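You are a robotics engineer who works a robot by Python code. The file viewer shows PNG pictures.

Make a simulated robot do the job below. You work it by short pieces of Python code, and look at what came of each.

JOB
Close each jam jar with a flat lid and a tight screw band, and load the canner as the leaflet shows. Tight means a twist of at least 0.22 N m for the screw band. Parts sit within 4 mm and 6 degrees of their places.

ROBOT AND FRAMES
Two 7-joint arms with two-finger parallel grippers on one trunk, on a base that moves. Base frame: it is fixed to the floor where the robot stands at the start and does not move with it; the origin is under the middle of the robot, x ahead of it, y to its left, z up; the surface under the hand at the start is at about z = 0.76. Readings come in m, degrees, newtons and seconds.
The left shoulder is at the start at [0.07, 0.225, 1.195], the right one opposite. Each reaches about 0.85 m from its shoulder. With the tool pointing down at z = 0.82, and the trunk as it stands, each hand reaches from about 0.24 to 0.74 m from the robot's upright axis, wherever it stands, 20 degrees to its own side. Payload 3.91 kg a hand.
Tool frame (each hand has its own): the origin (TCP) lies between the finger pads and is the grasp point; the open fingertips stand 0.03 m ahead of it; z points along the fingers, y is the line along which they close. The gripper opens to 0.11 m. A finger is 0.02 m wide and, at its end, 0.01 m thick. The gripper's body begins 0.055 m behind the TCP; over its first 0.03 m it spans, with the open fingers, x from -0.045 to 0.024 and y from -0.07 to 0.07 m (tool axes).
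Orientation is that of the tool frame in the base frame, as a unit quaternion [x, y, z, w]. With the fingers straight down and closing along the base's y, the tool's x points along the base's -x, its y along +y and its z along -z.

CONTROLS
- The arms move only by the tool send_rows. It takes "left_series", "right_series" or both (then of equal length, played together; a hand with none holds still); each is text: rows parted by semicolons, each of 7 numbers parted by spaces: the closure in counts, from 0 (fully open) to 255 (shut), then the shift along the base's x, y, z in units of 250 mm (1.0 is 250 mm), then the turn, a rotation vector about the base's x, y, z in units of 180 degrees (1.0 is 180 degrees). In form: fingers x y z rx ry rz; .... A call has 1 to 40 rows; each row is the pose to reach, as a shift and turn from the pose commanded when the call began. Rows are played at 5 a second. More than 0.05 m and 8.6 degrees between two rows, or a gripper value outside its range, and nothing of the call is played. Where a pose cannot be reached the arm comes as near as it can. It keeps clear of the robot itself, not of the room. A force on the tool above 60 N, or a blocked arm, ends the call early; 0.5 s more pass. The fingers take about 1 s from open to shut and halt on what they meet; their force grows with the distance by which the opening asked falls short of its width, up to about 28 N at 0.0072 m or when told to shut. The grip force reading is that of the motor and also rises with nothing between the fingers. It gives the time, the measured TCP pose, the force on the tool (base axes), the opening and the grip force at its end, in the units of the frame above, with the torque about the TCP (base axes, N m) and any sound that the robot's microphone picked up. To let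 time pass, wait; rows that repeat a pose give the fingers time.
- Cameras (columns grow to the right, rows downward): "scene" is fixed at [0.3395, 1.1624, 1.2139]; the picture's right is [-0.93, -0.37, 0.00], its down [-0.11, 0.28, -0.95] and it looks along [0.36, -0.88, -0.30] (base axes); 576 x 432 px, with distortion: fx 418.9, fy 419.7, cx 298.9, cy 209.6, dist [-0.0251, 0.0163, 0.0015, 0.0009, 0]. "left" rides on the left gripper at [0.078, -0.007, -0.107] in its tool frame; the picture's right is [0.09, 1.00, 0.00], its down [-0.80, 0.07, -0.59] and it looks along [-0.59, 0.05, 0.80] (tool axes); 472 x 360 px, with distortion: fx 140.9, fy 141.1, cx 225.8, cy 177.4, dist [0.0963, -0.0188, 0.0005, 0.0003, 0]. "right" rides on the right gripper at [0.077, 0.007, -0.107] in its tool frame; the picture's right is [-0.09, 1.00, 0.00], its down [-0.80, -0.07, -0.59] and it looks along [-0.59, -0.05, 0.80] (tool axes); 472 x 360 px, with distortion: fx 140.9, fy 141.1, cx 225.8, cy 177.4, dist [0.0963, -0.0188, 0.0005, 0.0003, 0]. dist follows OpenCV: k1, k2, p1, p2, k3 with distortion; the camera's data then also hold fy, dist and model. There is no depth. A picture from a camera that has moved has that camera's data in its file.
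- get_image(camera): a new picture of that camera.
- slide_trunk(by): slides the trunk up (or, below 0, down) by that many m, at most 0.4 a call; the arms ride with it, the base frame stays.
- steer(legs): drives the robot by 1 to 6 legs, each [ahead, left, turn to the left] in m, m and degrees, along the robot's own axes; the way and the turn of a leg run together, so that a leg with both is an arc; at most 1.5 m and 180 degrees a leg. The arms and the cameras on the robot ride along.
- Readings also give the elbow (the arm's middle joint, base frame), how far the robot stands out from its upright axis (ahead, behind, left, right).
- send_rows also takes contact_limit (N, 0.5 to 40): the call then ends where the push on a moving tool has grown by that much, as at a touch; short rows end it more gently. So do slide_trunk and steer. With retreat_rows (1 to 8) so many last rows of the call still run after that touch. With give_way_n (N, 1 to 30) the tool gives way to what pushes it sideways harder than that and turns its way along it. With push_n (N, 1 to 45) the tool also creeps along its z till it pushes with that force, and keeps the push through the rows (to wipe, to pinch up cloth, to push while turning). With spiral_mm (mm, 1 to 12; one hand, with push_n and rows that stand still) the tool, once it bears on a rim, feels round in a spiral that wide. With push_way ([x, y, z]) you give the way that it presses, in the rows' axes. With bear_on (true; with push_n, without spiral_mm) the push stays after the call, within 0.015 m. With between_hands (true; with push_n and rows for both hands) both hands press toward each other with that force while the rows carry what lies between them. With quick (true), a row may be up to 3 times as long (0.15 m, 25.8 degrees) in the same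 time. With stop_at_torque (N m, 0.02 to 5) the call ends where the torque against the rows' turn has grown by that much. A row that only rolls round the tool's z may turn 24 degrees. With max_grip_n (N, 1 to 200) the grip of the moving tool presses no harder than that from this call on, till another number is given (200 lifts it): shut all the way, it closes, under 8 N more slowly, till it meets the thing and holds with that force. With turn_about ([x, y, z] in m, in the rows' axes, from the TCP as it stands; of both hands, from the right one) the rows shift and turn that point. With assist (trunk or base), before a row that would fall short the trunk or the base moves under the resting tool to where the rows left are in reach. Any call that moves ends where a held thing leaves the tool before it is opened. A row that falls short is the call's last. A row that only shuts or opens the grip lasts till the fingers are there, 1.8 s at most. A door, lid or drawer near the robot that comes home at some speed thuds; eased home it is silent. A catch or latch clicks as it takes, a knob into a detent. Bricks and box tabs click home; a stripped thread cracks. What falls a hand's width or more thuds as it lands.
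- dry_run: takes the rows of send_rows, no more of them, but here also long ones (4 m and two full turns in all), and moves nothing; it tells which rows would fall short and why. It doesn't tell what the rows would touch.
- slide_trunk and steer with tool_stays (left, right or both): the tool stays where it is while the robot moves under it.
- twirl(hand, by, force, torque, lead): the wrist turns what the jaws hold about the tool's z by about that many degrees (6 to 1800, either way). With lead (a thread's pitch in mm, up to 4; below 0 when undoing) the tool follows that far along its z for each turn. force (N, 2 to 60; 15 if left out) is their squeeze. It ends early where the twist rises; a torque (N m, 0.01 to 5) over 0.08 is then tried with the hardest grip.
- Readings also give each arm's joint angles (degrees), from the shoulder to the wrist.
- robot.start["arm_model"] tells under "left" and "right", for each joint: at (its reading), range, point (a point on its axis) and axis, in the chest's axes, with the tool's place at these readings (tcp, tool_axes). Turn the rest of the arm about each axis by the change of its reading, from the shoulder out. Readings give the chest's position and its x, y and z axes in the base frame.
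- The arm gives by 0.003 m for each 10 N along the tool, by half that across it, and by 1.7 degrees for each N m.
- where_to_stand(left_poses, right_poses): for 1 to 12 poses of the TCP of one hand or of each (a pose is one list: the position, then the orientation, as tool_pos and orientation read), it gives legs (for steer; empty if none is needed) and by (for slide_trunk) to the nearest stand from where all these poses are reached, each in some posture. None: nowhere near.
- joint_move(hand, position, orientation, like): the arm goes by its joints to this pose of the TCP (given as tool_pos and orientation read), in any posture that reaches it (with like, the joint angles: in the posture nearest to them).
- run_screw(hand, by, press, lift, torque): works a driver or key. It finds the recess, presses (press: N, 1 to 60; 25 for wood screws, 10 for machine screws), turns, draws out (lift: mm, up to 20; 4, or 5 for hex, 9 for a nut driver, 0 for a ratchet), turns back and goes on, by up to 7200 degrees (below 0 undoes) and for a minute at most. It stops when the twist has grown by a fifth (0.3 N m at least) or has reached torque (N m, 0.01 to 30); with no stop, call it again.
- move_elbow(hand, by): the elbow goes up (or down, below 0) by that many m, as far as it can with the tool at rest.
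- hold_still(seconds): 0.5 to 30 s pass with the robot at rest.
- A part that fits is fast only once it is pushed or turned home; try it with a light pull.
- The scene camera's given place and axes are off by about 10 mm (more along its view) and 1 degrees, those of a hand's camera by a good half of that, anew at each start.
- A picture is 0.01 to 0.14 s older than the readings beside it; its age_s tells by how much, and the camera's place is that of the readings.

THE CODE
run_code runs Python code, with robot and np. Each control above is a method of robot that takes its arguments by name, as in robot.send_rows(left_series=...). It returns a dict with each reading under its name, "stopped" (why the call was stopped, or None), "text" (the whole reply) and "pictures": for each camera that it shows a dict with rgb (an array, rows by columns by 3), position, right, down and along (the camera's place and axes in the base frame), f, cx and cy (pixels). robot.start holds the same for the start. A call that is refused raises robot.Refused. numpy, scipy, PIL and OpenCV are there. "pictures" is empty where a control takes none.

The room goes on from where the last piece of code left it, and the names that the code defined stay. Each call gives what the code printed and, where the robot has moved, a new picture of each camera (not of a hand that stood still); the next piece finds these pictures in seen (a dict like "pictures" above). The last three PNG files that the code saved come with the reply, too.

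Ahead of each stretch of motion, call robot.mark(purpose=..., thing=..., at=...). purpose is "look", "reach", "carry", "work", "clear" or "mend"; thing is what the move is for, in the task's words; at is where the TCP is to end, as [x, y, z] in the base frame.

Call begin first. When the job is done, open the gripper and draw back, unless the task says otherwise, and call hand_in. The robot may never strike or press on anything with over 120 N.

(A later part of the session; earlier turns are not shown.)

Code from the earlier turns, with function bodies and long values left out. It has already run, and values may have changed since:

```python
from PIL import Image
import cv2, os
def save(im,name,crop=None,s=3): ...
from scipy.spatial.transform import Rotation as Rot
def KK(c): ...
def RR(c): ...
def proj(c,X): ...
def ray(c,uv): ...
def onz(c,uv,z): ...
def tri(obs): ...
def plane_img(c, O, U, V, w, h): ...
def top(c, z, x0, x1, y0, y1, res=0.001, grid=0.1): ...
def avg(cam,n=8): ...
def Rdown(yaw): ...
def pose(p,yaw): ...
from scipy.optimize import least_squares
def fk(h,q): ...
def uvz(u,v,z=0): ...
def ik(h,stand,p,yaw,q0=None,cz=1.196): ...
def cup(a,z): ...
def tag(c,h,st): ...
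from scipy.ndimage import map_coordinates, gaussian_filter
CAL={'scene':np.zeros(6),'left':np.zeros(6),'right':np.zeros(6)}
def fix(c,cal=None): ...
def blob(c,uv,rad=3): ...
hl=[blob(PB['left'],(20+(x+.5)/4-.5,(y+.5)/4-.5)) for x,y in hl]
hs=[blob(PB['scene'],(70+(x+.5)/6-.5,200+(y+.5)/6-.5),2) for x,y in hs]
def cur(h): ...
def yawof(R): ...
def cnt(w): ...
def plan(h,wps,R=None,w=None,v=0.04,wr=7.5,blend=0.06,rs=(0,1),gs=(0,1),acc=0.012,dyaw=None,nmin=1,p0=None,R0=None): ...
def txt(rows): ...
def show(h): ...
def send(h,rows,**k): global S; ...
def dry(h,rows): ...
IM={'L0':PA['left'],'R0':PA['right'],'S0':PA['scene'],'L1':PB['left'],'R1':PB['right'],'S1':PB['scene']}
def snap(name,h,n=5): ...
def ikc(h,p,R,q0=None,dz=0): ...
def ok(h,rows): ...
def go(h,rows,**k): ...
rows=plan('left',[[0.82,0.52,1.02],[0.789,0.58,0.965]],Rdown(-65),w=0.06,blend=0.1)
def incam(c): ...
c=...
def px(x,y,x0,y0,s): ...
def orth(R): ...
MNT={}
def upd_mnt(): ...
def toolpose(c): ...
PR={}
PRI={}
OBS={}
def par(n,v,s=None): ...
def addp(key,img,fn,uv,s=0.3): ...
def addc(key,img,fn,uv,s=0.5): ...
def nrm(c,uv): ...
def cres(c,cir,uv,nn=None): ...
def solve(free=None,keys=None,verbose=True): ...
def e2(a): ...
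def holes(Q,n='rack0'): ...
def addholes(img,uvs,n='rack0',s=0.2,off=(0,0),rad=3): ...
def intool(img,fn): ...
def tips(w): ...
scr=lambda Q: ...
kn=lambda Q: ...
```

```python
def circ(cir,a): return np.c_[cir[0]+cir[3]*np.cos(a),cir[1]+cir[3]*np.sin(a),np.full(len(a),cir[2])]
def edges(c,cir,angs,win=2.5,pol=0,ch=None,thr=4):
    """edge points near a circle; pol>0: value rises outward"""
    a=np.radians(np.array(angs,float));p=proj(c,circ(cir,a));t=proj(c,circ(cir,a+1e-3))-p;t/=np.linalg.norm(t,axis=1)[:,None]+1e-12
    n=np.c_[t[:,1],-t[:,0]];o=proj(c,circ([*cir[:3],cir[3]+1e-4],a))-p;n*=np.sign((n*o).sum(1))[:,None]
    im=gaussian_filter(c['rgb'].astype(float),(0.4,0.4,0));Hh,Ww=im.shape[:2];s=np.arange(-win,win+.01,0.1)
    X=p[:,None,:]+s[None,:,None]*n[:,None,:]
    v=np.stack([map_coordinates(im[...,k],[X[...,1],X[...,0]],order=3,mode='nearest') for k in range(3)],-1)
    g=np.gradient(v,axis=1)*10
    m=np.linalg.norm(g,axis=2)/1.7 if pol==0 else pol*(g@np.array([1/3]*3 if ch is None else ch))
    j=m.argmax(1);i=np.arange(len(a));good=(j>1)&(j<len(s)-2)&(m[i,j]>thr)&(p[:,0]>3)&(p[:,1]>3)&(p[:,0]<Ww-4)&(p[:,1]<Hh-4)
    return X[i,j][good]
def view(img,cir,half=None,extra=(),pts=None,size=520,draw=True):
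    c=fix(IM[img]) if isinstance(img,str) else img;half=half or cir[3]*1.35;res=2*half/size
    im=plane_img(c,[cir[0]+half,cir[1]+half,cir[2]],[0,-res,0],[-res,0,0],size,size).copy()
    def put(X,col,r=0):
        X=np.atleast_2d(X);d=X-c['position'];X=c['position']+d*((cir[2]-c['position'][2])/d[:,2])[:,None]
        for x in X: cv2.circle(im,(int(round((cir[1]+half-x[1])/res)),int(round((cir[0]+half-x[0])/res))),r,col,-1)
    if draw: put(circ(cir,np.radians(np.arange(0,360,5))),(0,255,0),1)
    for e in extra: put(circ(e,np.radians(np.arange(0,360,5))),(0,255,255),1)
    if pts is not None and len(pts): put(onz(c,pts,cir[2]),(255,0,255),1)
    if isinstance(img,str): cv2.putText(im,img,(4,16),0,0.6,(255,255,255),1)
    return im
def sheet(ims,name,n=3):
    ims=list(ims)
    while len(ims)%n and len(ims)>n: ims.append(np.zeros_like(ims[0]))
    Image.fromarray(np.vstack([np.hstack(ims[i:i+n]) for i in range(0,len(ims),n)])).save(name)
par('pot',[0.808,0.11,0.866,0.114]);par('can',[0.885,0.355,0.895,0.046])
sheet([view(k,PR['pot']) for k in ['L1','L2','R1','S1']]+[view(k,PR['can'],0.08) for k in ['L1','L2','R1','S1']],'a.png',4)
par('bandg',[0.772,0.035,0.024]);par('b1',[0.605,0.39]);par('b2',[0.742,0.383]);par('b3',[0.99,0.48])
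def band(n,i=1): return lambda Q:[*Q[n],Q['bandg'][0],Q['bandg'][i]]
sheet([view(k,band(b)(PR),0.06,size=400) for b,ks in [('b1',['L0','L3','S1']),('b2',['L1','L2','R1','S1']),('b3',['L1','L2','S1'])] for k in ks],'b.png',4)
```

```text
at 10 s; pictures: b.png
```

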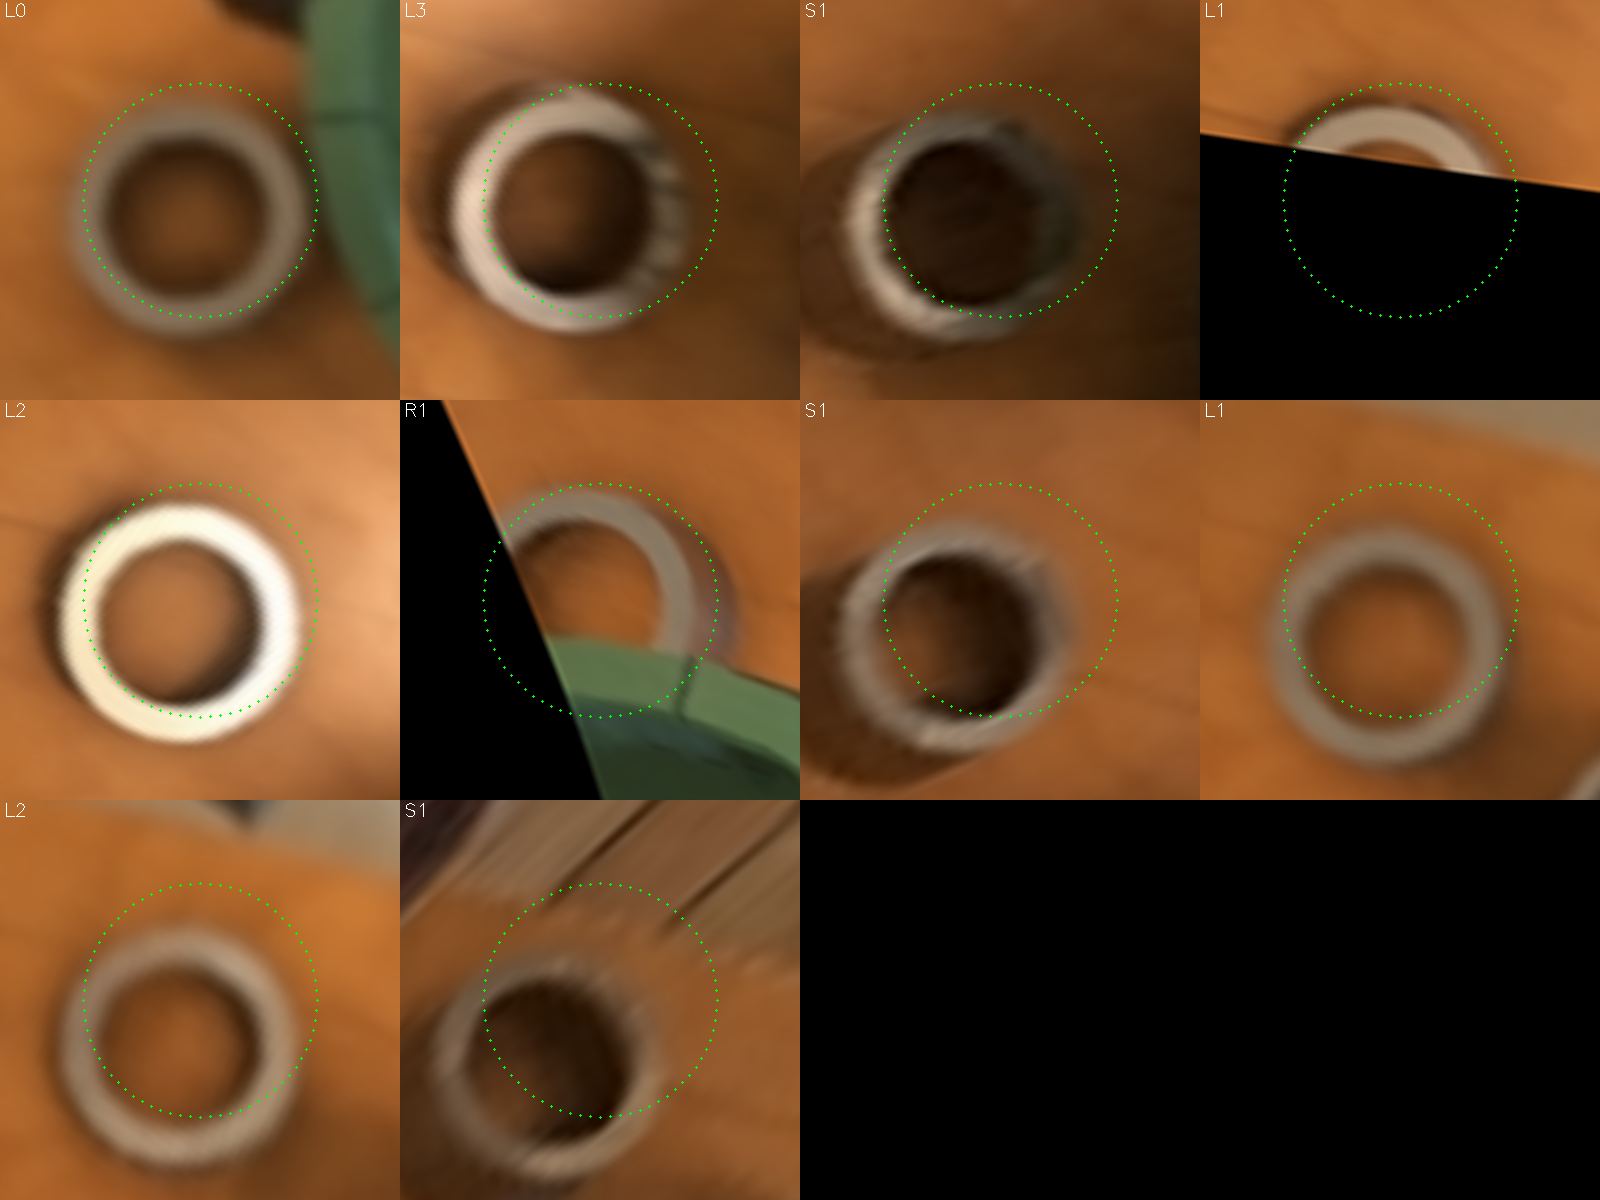

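```python
ALL=np.arange(0,360,10)
def track(img,cir,angs=ALL,wins=(3,2,1.5),freer=False,**k):
    c=fix(IM[img]) if isinstance(img,str) else img;cir=np.array(cir,float)
    for w in wins:
        uv=edges(c,cir,angs,w,**k);nn=nrm(c,uv);c0=cir.copy()
        f=lambda x:np.r_[cres(c,[x[0],x[1],cir[2],x[2]],uv,nn),(x[2]-c0[3])*(10 if freer else 1e4),(x[:2]-c0[:2])*50]
        x=least_squares(f,cir[[0,1,3]],loss='cauchy',f_scale=0.5,x_scale=.001).x;cir=np.array([x[0],x[1],cir[2],x[2]])
    r=cres(c,cir,uv,nn);return cir,uv[np.abs(r)<0.8]
BLU=[-0.3,0,1.0]
for b,img,xy,angs in [('b1','L0',(0.601,0.394),ALL),('b1','L3',(0.601,0.398),ALL),('b1','S1',(0.598,0.40),np.arange(0,200,10)),('b2','L2',(0.735,0.389),ALL),('b2','S1',(0.731,0.396),ALL),('b2','R1',(0.74,0.389),np.arange(-90,40,10)),('b3','L1',(0.976,0.485),ALL),('b3','L2',(0.975,0.486),ALL),('b3','S1',(0.971,0.495),ALL)]:
    ci,uv=track(img,[*xy,0.772,0.025],angs,wins=(1.5,1.2,1.2),pol=1,ch=BLU,freer=True);addc(b+img+'i',img,band(b,2),uv,0.4)
    s=''
    if img[0]=='L':
        co,uv2=track(img,[*ci[:3],0.0355],angs,wins=(1.2,1.2),pol=-1,ch=BLU,freer=True);addc(b+img+'o',img,band(b,1),uv2,0.5);s=co.round(4)
    print(b,img,ci.round(4),len(uv),s)
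solve([n for n in PR if n not in('pot','can')])
sheet([view(k,PR['pot'],size=480) for k in ['L1','L2','R1','S1']]+[view(k,PR['can'],0.08,size=480) for k in ['L1','L2','R1','S1']],'a.png',4)
save(IM['R1'],'c.png',(100,130,380,260),6)
save(IM['R0'],'b.png',(100,130,380,260),6)
```

```text
b1 L0 [0.5997 0.3942 0.772  0.0246] 36 [0.5998 0.3941 0.772  0.0351]
b1 L3 [0.601  0.3985 0.772  0.0248] 36 [0.601  0.3987 0.772  0.0351]
b1 S1 [0.5977 0.4011 0.772  0.0252] 20 
b2 L2 [0.735  0.3894 0.772  0.0251] 36 [0.7351 0.3892 0.772  0.0354]
b2 S1 [0.7308 0.3962 0.772  0.0249] 36 
b2 R1 [0.7411 0.3897 0.772  0.0251] 13 
b3 L1 [0.976  0.4845 0.772  0.025 ] 36 [0.9764 0.4845 0.772  0.0352]
b3 L2 [0.976  0.4865 0.772  0.0247] 36 [0.976  0.4862 0.772  0.0352]
b3 S1 [0.971  0.4956 0.772  0.0249] 36 
scene [-0.013   0.0043 -0.0288  0.0134 -0.0238  0.0051] +- [1.4 2.2 1.3 2.3 1.5 0.8]
left [ 0.0001  0.0042  0.0015 -0.01   -0.007  -0.0005] +- [0.1 0.5 1.2 1.3 0.5 0.8]
right [-0.0013 -0.0024 -0.0002 -0.0029  0.0008  0.0057] +- [4.5 4.4 4.2 8.8 7.  8. ]
rack0 [ 0.7893  0.5856  0.7585 -0.9181] +- [0.2 0.4 1.1 1.5]
rackg [0.0521 0.0203 0.5246] +- [0.1 0.1 3.5]
tip [ 0.0089 -0.0002  0.0297] +- [0.2 0.3 0.7]
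screw [ 0.02    0.0253  0.046  -0.0603] +- [0.8 0.3 0.4 1.2]
knob [0.8965] +- [1.3]
bandg [0.7685 0.0355 0.0251] +- [1.1 0.1 0.1]
b1 [0.6007 0.3961] +- [0.3 0.4]
b2 [0.7354 0.3889] +- [0.3 0.4]
b3 [0.9778 0.4867] +- [0.3 0.3]
{'holesL1': 0.14, 'holesL2': 0.24, 'holesL3': 0.15, 'holesS1': 0.1, 'holesL0': 0.3, 'tipL1': 0.4, 'tipL3': 0.21, 'scrL1': 0.19, 'scrS3': 0.19, 'knL3': 0.24, 'knS3': 0.15, 'b1L0i': 0.15, 'b1L0o': 0.18, 'b1L3i': 0.13, 'b1L3o': 0.22, 'b1S1i': 0.13, 'b2L2i': 0.13, 'b2L2o': 0.16, 'b2S1i': 0.18, 'b2R1i': 0.05, 'b3L1i': 0.18, 'b3L1o': 0.13, 'b3L2i': 0.11, 'b3L2o': 0.18, 'b3S1i': 0.14}
at 10 s; pictures: a.png, c.png, b.png
```

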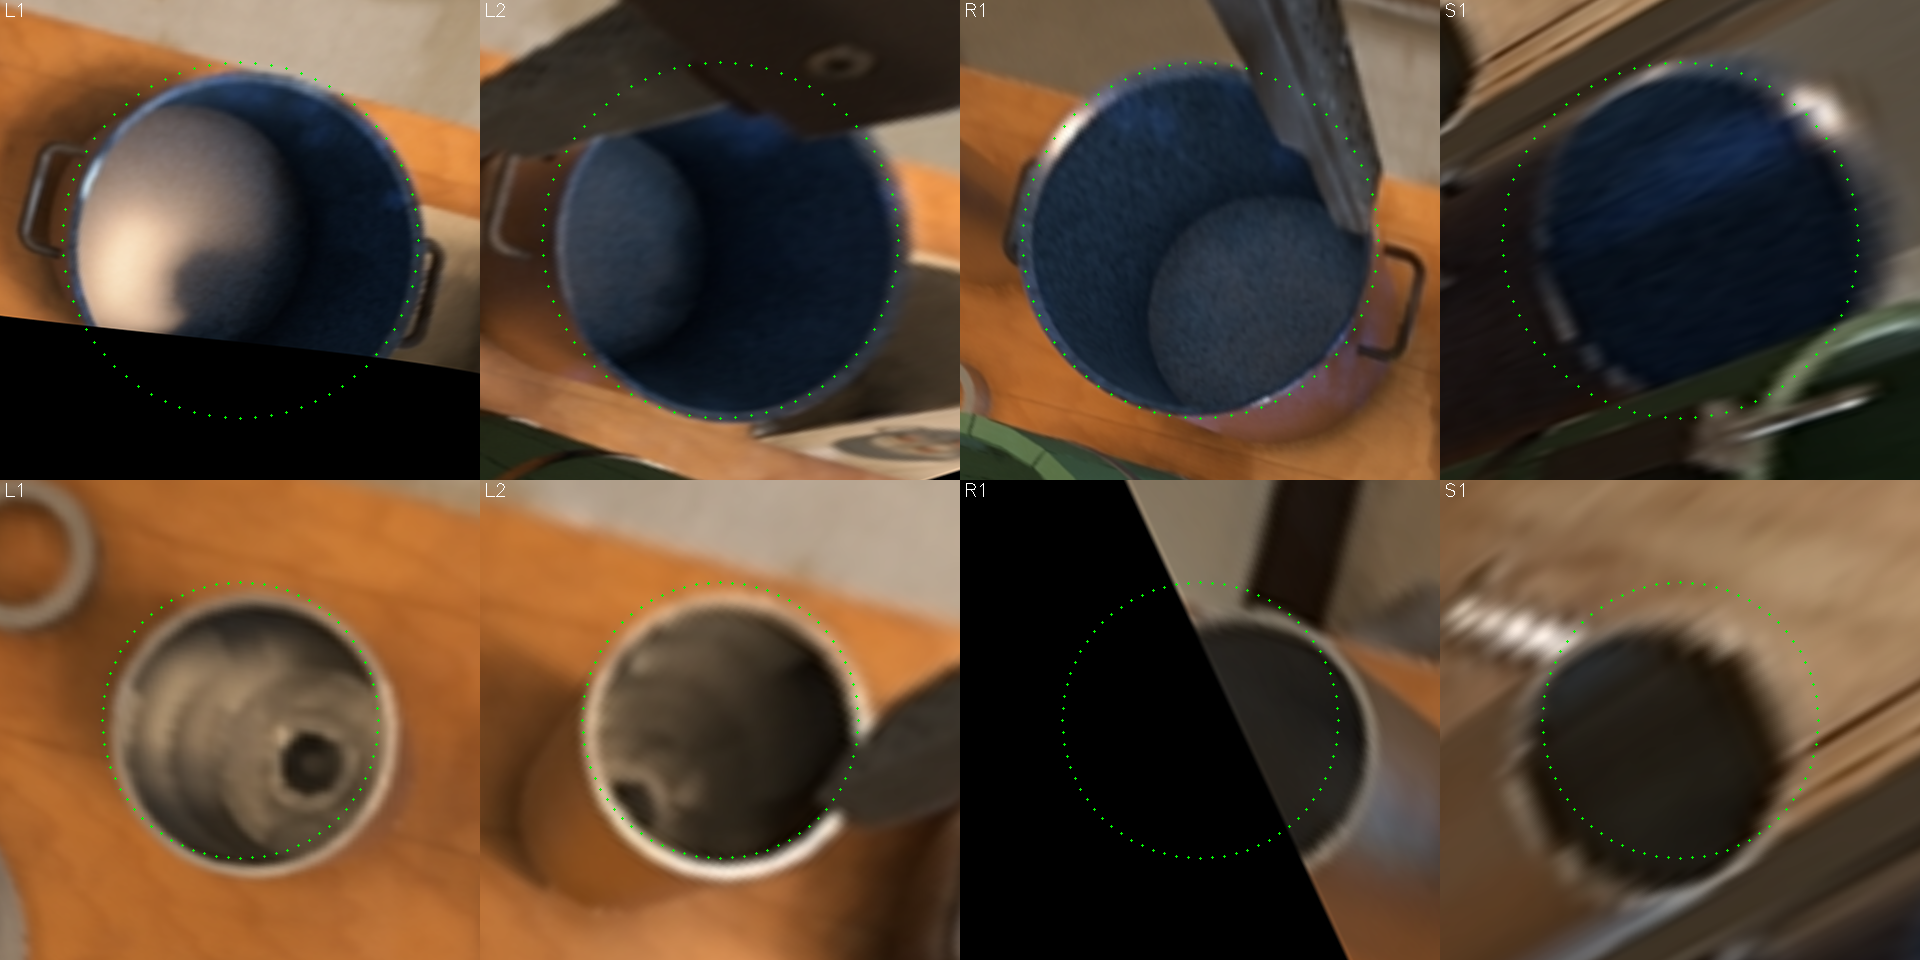

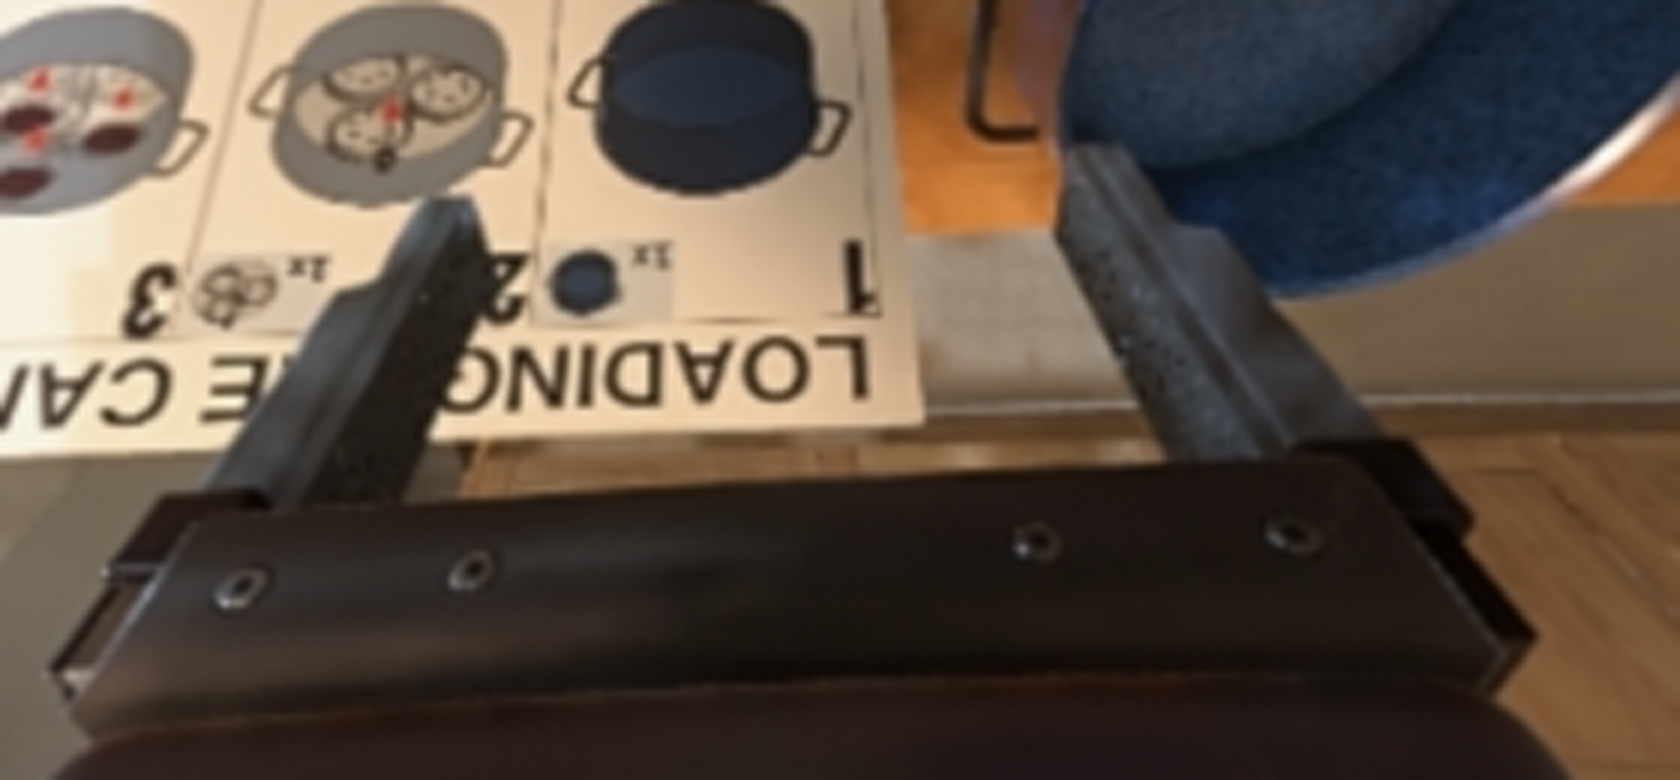

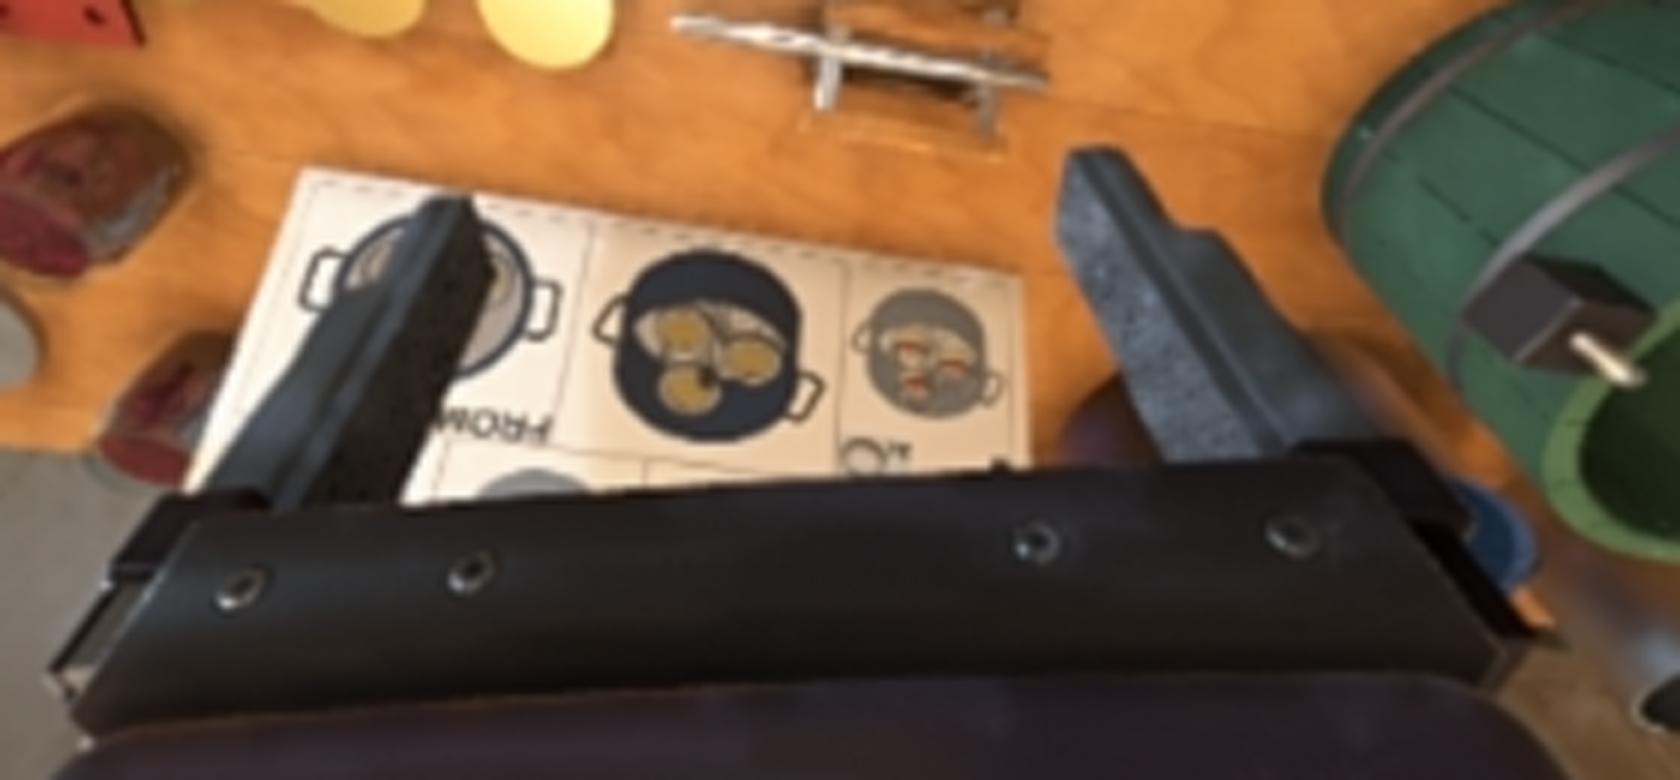

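```python
par('pot',[0.806,0.108,0.869,0.107,0.112]);par('can',[0.88,0.352,0.892,0.0435])
potc=lambda i:(lambda Q:[*Q['pot'][:3],Q['pot'][i]])
A=np.arange
for img,xy,angs in [('L1',(0.803,0.104),A(-105,20,5)),('L2',(0.806,0.101),A(-190,-50,5)),('R1',(0.809,0.111),A(-5,150,5)),('S1',(0.811,0.09),A(-100,60,5))]:
    ci,uv=track(img,[*xy,0.866,0.108],angs,wins=(2,1.5,1.2),pol=1,ch=[0,0,1],thr=2);addc('poti'+img,img,potc(3),uv,0.5);print(img,ci.round(4),len(uv))
for img,xy,angs in [('L1',(0.803,0.104),np.r_[A(-80,55,5),A(95,115,5)]),('R1',(0.809,0.111),np.r_[A(100,160,5),A(-10,20,5)])]:
    ci,uv=track(img,[*xy,0.866,0.113],angs,wins=(2,1.5,1.2),pol=1,ch=[1,0,-1],thr=2);addc('poto'+img,img,potc(4),uv,0.5);print(img,ci.round(4),len(uv))
for img,xy,angs in [('L1',(0.88,0.35),ALL),('L2',(0.88,0.353),A(-80,220,10)),('R1',(0.874,0.343),A(-140,10,10)),('S1',(0.872,0.364),ALL)]:
    ci,uv=track(img,[*xy,0.895,0.0435],angs,wins=(1.5,1.2),pol=1,thr=2);addc('can'+img,img,lambda Q:Q['can'],uv,0.5);print(img,ci.round(4),len(uv))
addp('tipR1','R1',intool('R1',tips(.11)),[px(x,y,100,130,6) for x,y in [(470,196),(495,280),(1066,150),(1054,234)]],0.5)
addp('scrR1','R1',intool('R1',scr),[px(x,y,100,130,6) for x,y in [(243,585),(472,570),(1037,541),(1294,535)]],0.4)
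par('lfBL',[0.645,-0.038,0.757]);par('lfTL',[0.80,-0.08,1.02]);par('lfBR',[0.54,-0.44,0.757])
pt_=lambda n:(lambda Q:[Q[n]])
addp('lfBL0','R0',pt_('lfBL'),px(1021,275,100,130,6),.5);addp('lfBL1','R1',pt_('lfBL'),px(213,382,200,0,5),.5);addp('lfBL2','L0',pt_('lfBL'),px(417,387,0,0,3),.6)
addp('lfTL1','R1',pt_('lfTL'),px(924,423,100,130,6),.5);addp('lfTL2','L0',pt_('lfTL'),px(240,690,0,0,3),.6);addp('lfTL3','S0',pt_('lfTL'),px(1115,112,30,110,4),.6)
addp('lfBR0','R0',pt_('lfBR'),px(303,168,100,130,6),.5);addp('lfBR1','R1',pt_('lfBR'),(62.5,80.5),1)
solve()
ims=[view(k,[*PR['pot'][:2],z,0.112],0.16,size=800) for z in (0.85,) for k in ['L1','R1']]
sheet(ims,'a.png',2)
sheet([view(k,[0.587,0.21,0.935,0.1],0.17,size=600) for k in ['L0','R0','S1']],'b.png',3)
```

```text
L1 [0.8016 0.1079 0.866  0.108 ] 25
L2 [0.8053 0.1063 0.866  0.108 ] 26
R1 [0.8057 0.1094 0.866  0.108 ] 29
S1 [0.8051 0.0987 0.866  0.108 ] 28
L1 [0.8032 0.1069 0.866  0.113 ] 27
R1 [0.8089 0.1141 0.866  0.113 ] 18
L1 [0.8799 0.3505 0.895  0.0436] 34
L2 [0.8801 0.3528 0.895  0.0434] 30
R1 [0.8755 0.343  0.895  0.0435] 15
S1 [0.872  0.3639 0.895  0.0435] 35
scene [-0.0119  0.0072 -0.03    0.0094 -0.0225  0.0051] +- [1.1 1.5 1.2 1.2 1.2 0.8]
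left [ 0.0002  0.0036  0.0005 -0.0071 -0.007  -0.0005] +- [0.1 0.5 1.  1.  0.4 0.6]
right [-0.0014 -0.0061 -0.0059  0.0069  0.0056  0.0019] +- [0.2 0.5 1.  1.7 0.9 1. ]
rack0 [ 0.7895  0.5857  0.7587 -0.9181] +- [0.2 0.3 1.  1.5]
rackg [0.0521 0.0203 0.5245] +- [0.1 0.1 3.6]
tip [ 0.0091 -0.      0.0297] +- [0.2 0.3 0.7]
screw [ 0.0207  0.0254  0.0462 -0.0608] +- [0.7 0.2 0.4 1.1]
knob [0.8965] +- [1.2]
pot [0.8036 0.1099 0.8721 0.1046 0.1119] +- [0.4 0.3 1.1 0.2 0.2]
can [0.8806 0.3514 0.8913 0.0441] +- [0.3 0.3 1.  0.1]
bandg [0.7694 0.0355 0.0251] +- [1.  0.1 0.1]
b1 [0.6008 0.3963] +- [0.3 0.3]
b2 [0.7357 0.3889] +- [0.3 0.3]
b3 [0.9781 0.4868] +- [0.2 0.3]
lfBL [ 0.6426 -0.0367  0.7602] +- [1.  0.9 2.6]
lfTL [ 0.7901 -0.0746  1.0199] +- [1.6 0.9 1.7]
lfBR [ 0.5336 -0.4425  0.7623] +- [1.6 2.4 3.1]
{'holesL1': 0.12, 'holesL2': 0.27, 'holesL3': 0.18, 'holesS1': 0.11, 'holesL0': 0.28, 'tipL1': 0.33, 'tipL3': 0.21, 'scrL1': 0.29, 'scrS3': 0.24, 'knL3': 0.1, 'knS3': 0.09, 'b1L0i': 0.18, 'b1L0o': 0.2, 'b1L3i': 0.15, 'b1L3o': 0.23, 'b1S1i': 0.12, 'b2L2i': 0.12, 'b2L2o': 0.15, 'b2S1i': 0.17, 'b2R1i': 0.09, 'b3L1i': 0.18, 'b3L1o': 0.13, 'b3L2i': 0.1, 'b3L2o': 0.18, 'b3S1i': 0.16, 'potiL1': 0.3, 'potiL2': 0.34, 'potiR1': 0.28, 'potiS1': 0.16, 'potoL1': 0.34, 'potoR1': 0.5, 'canL1': 0.2, 'canL2': 0.36, 'canR1': 0.15, 'canS1': 0.18, 'tipR1': 0.48, 'scrR1': 0.17, 'lfBL0': 0.14, 'lfBL1': 0.06, 'lfBL2': 0.14, 'lfTL1': 0.2, 'lfTL2': 0.5, 'lfTL3': 0.9, 'lfBR0': 0.0, 'lfBR1': 0.01}
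at 10 s; pictures: a.png, b.png
```

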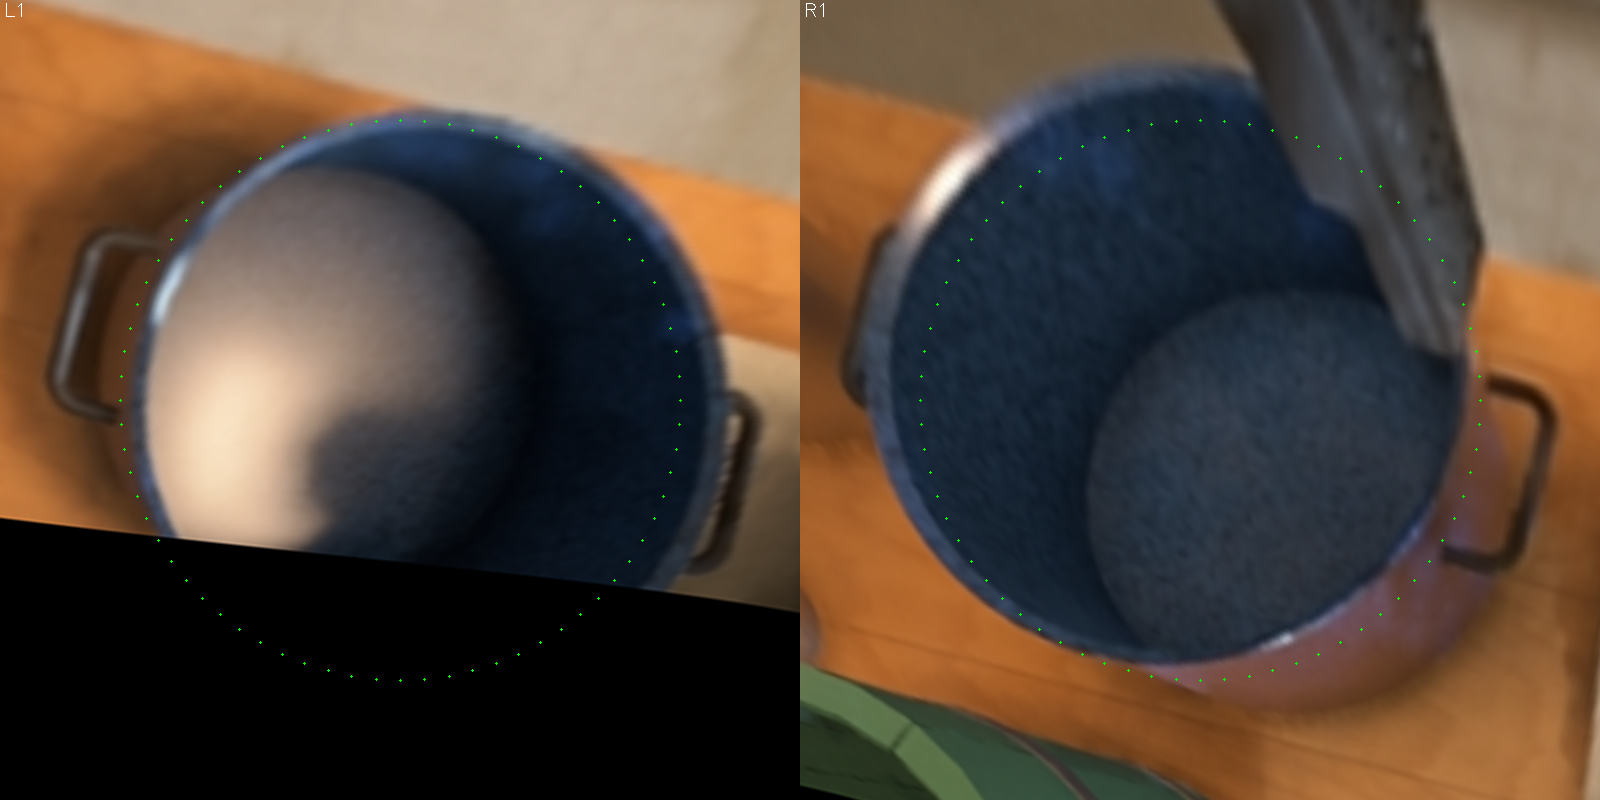

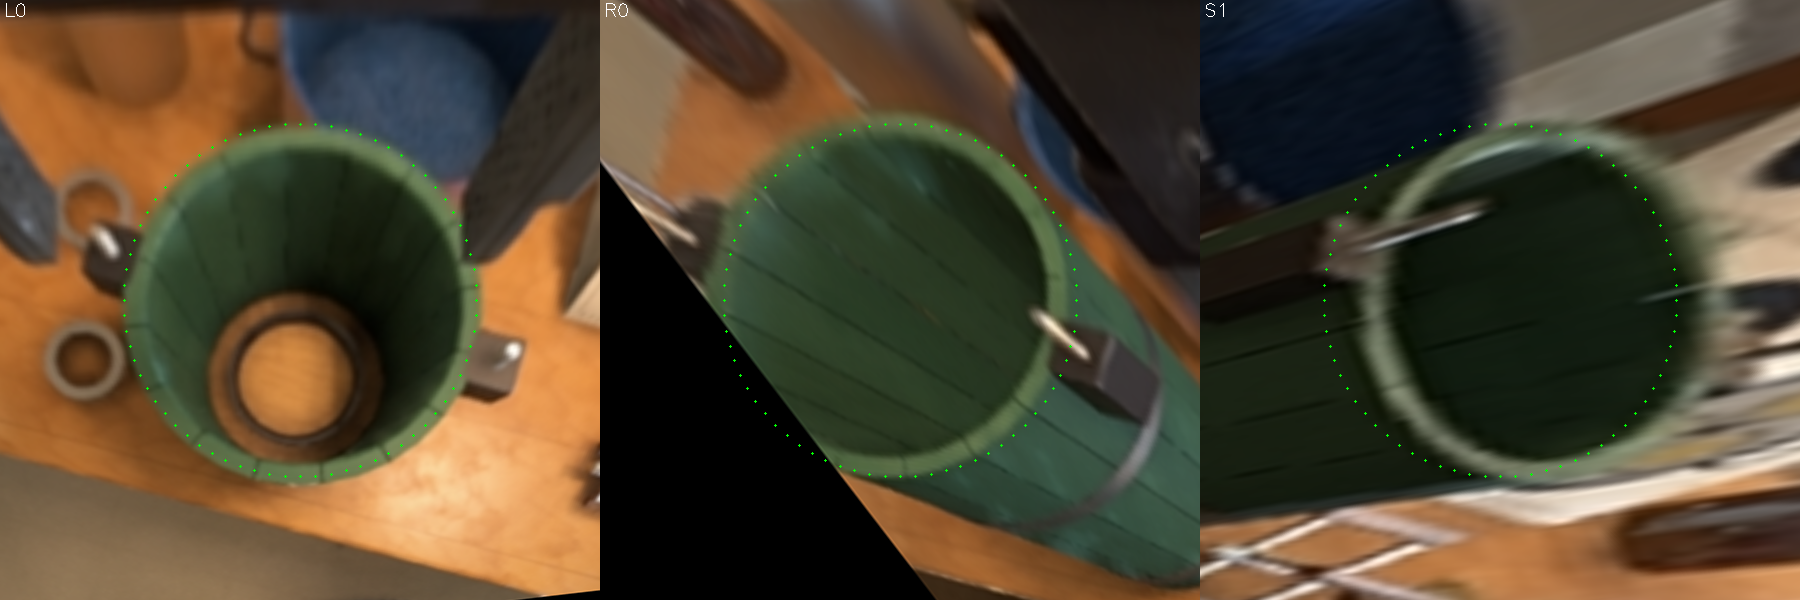

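```python
def cur(h):
    c=robot.get_image(camera=h)['pictures'][h];c['h']=h;p,R=toolpose(c);return p.round(4),Rot.from_matrix(R)
def hold(rows,g,n=1):
    r=rows[-1].copy();r[0]=g;return np.vstack([rows]+[r]*n)
robot.mark(purpose='reach',thing='canner rack',at=[0.7895,0.5857,0.886])
rows=plan('left',[[0.7895,0.5857,0.925],[0.7895,0.5857,0.886]],Rdown(-65),w=0.04,v=0.02,acc=0.008)
go('left',hold(rows,255))
c=snap('L4','left');snap('S4','scene');save(c,'a.png',(80,20,400,240),4);save(IM['S4'],'b.png',(120,180,270,360),5)
```

```text
7 rows: every row is in reach
left t 11.9 p [0.7902 0.5857 0.8874] yaw -65.2 z [-0.003 -0.004 -1.   ] w 0.0213 g 28.1 F [0.5, -0.1, 0.9] T [-0.12, -0.1, -0.01] 
   q [111.0, 88.6, -139.4, 96.9, -61.7, -2.7, 44.6] elb [0.5456, 0.6603, 1.2879] chest [0.3432, 0.1696, 1.2952] stop None
   >> left joints allow a turn about the tool's z of: [210.0, -120.0]
at 12 s; pictures: scene, left, a.png, b.png
```

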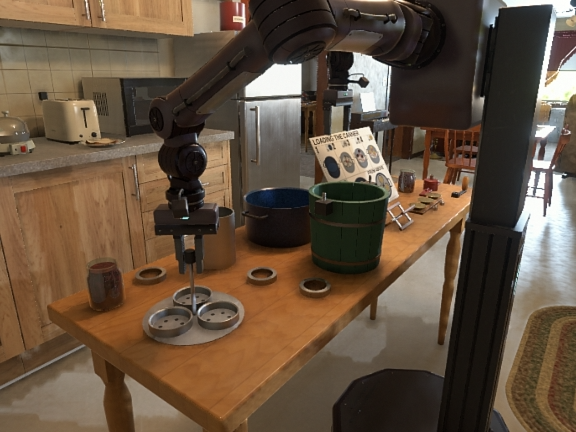

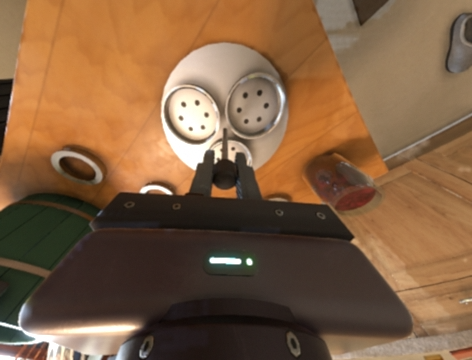

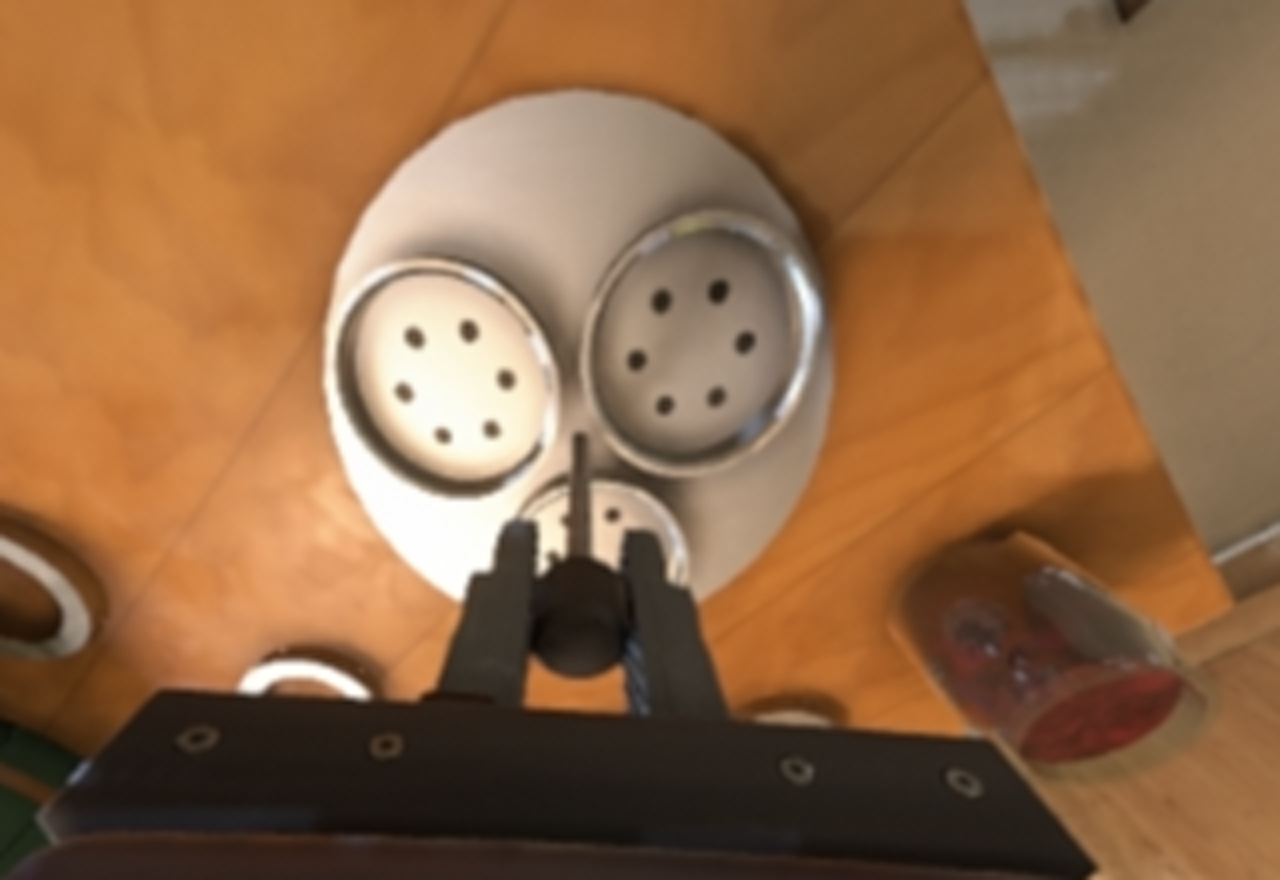

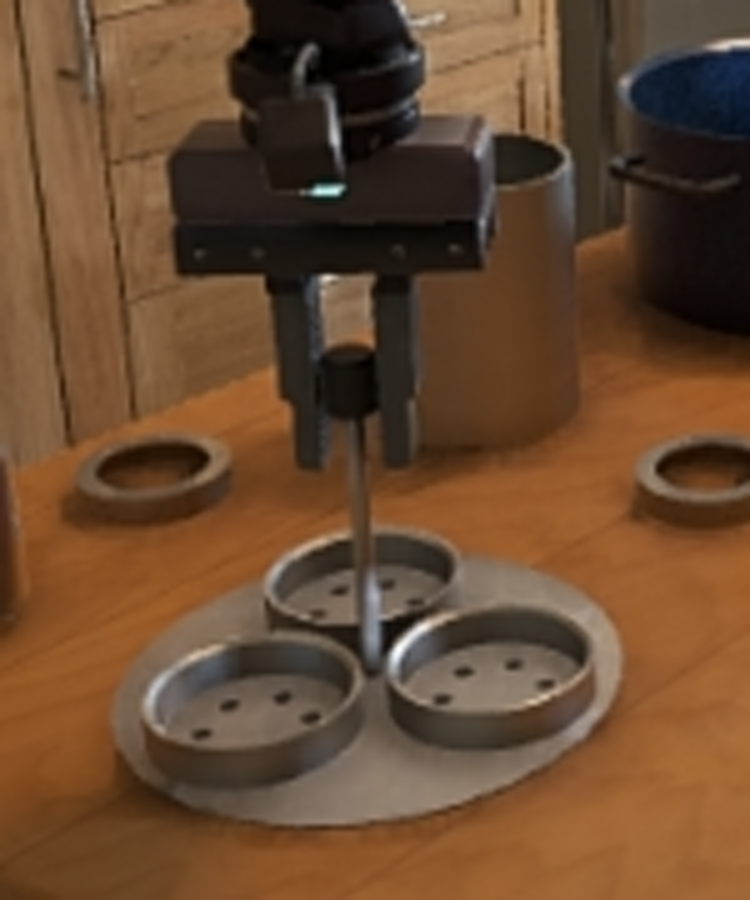

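```python
par('rack1',PR['rack0'],[.05,.05,.005,.5])
addholes('L4',[px(x,y,80,20,4) for x,y in [(414,337),(469,330),(506,379),(491,429),(443,435),(404,391),(661,300),(718,291),(745,342),(716,397),(665,405),(637,360)]],'rack1')
solve(['rack1'],['holesL4']);print(cur('left')[0])
ci,uv=track('L3',[*PR['rack0'][:3],0.1],pol=-1,ch=BLU,freer=True);print('plate',ci)
rows=plan('left',[[0.792,0.585,0.96],[0.875,0.53,1.048],[0.865,0.33,1.052],[0.8036,0.11,1.052],[0.8036,0.11,1.02]],Rdown(-26.5),v=0.03,acc=0.008,blend=[0.05,0.03,0.1,0.025],rs=(0.1,0.9))
robot.mark(purpose='carry',thing='canner rack',at=[0.8036,0.11,0.891])
go('left',rows)
c=snap('L5','left');snap('S5','scene');snap('R5','right');save(c,'a.png',(80,0,400,240),4);save(IM['R5'],'b.png',(220,0,472,220),4)
```

```text
L4 [15 14 13 12 17 16  9  8  7  6 11 10] [0.6 0.6 0.6 0.5 0.5 0.6 0.7 0.4 0.3 0.4 0.5 0.8]
rack1 [ 0.7897  0.5855  0.7599 -0.917 ] +- [0.1 0.1 0.4 1.7]
{'holesL4': 0.12}
[0.7902 0.5857 0.8874]
plate [0.78910987 0.58575359 0.75872549 0.09904572]
25 rows: every row is in reach
left t 18.0 p [0.8054 0.1113 1.0196] yaw -26.8 z [-0.002  0.002 -1.   ] w 0.0213 g 27.8 F [0.0, -0.5, -2.9] T [-0.02, -0.01, 0.01] 
   q [105.9, 17.7, -111.6, 97.2, -71.7, 12.8, 154.6] elb [0.747, 0.3833, 1.3697] chest [0.3431, 0.1674, 1.2959] stop None
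   >> left joints allow a turn about the tool's z of: [340.0, -20.0]
at 18 s; pictures: scene, left, a.png, b.png
```

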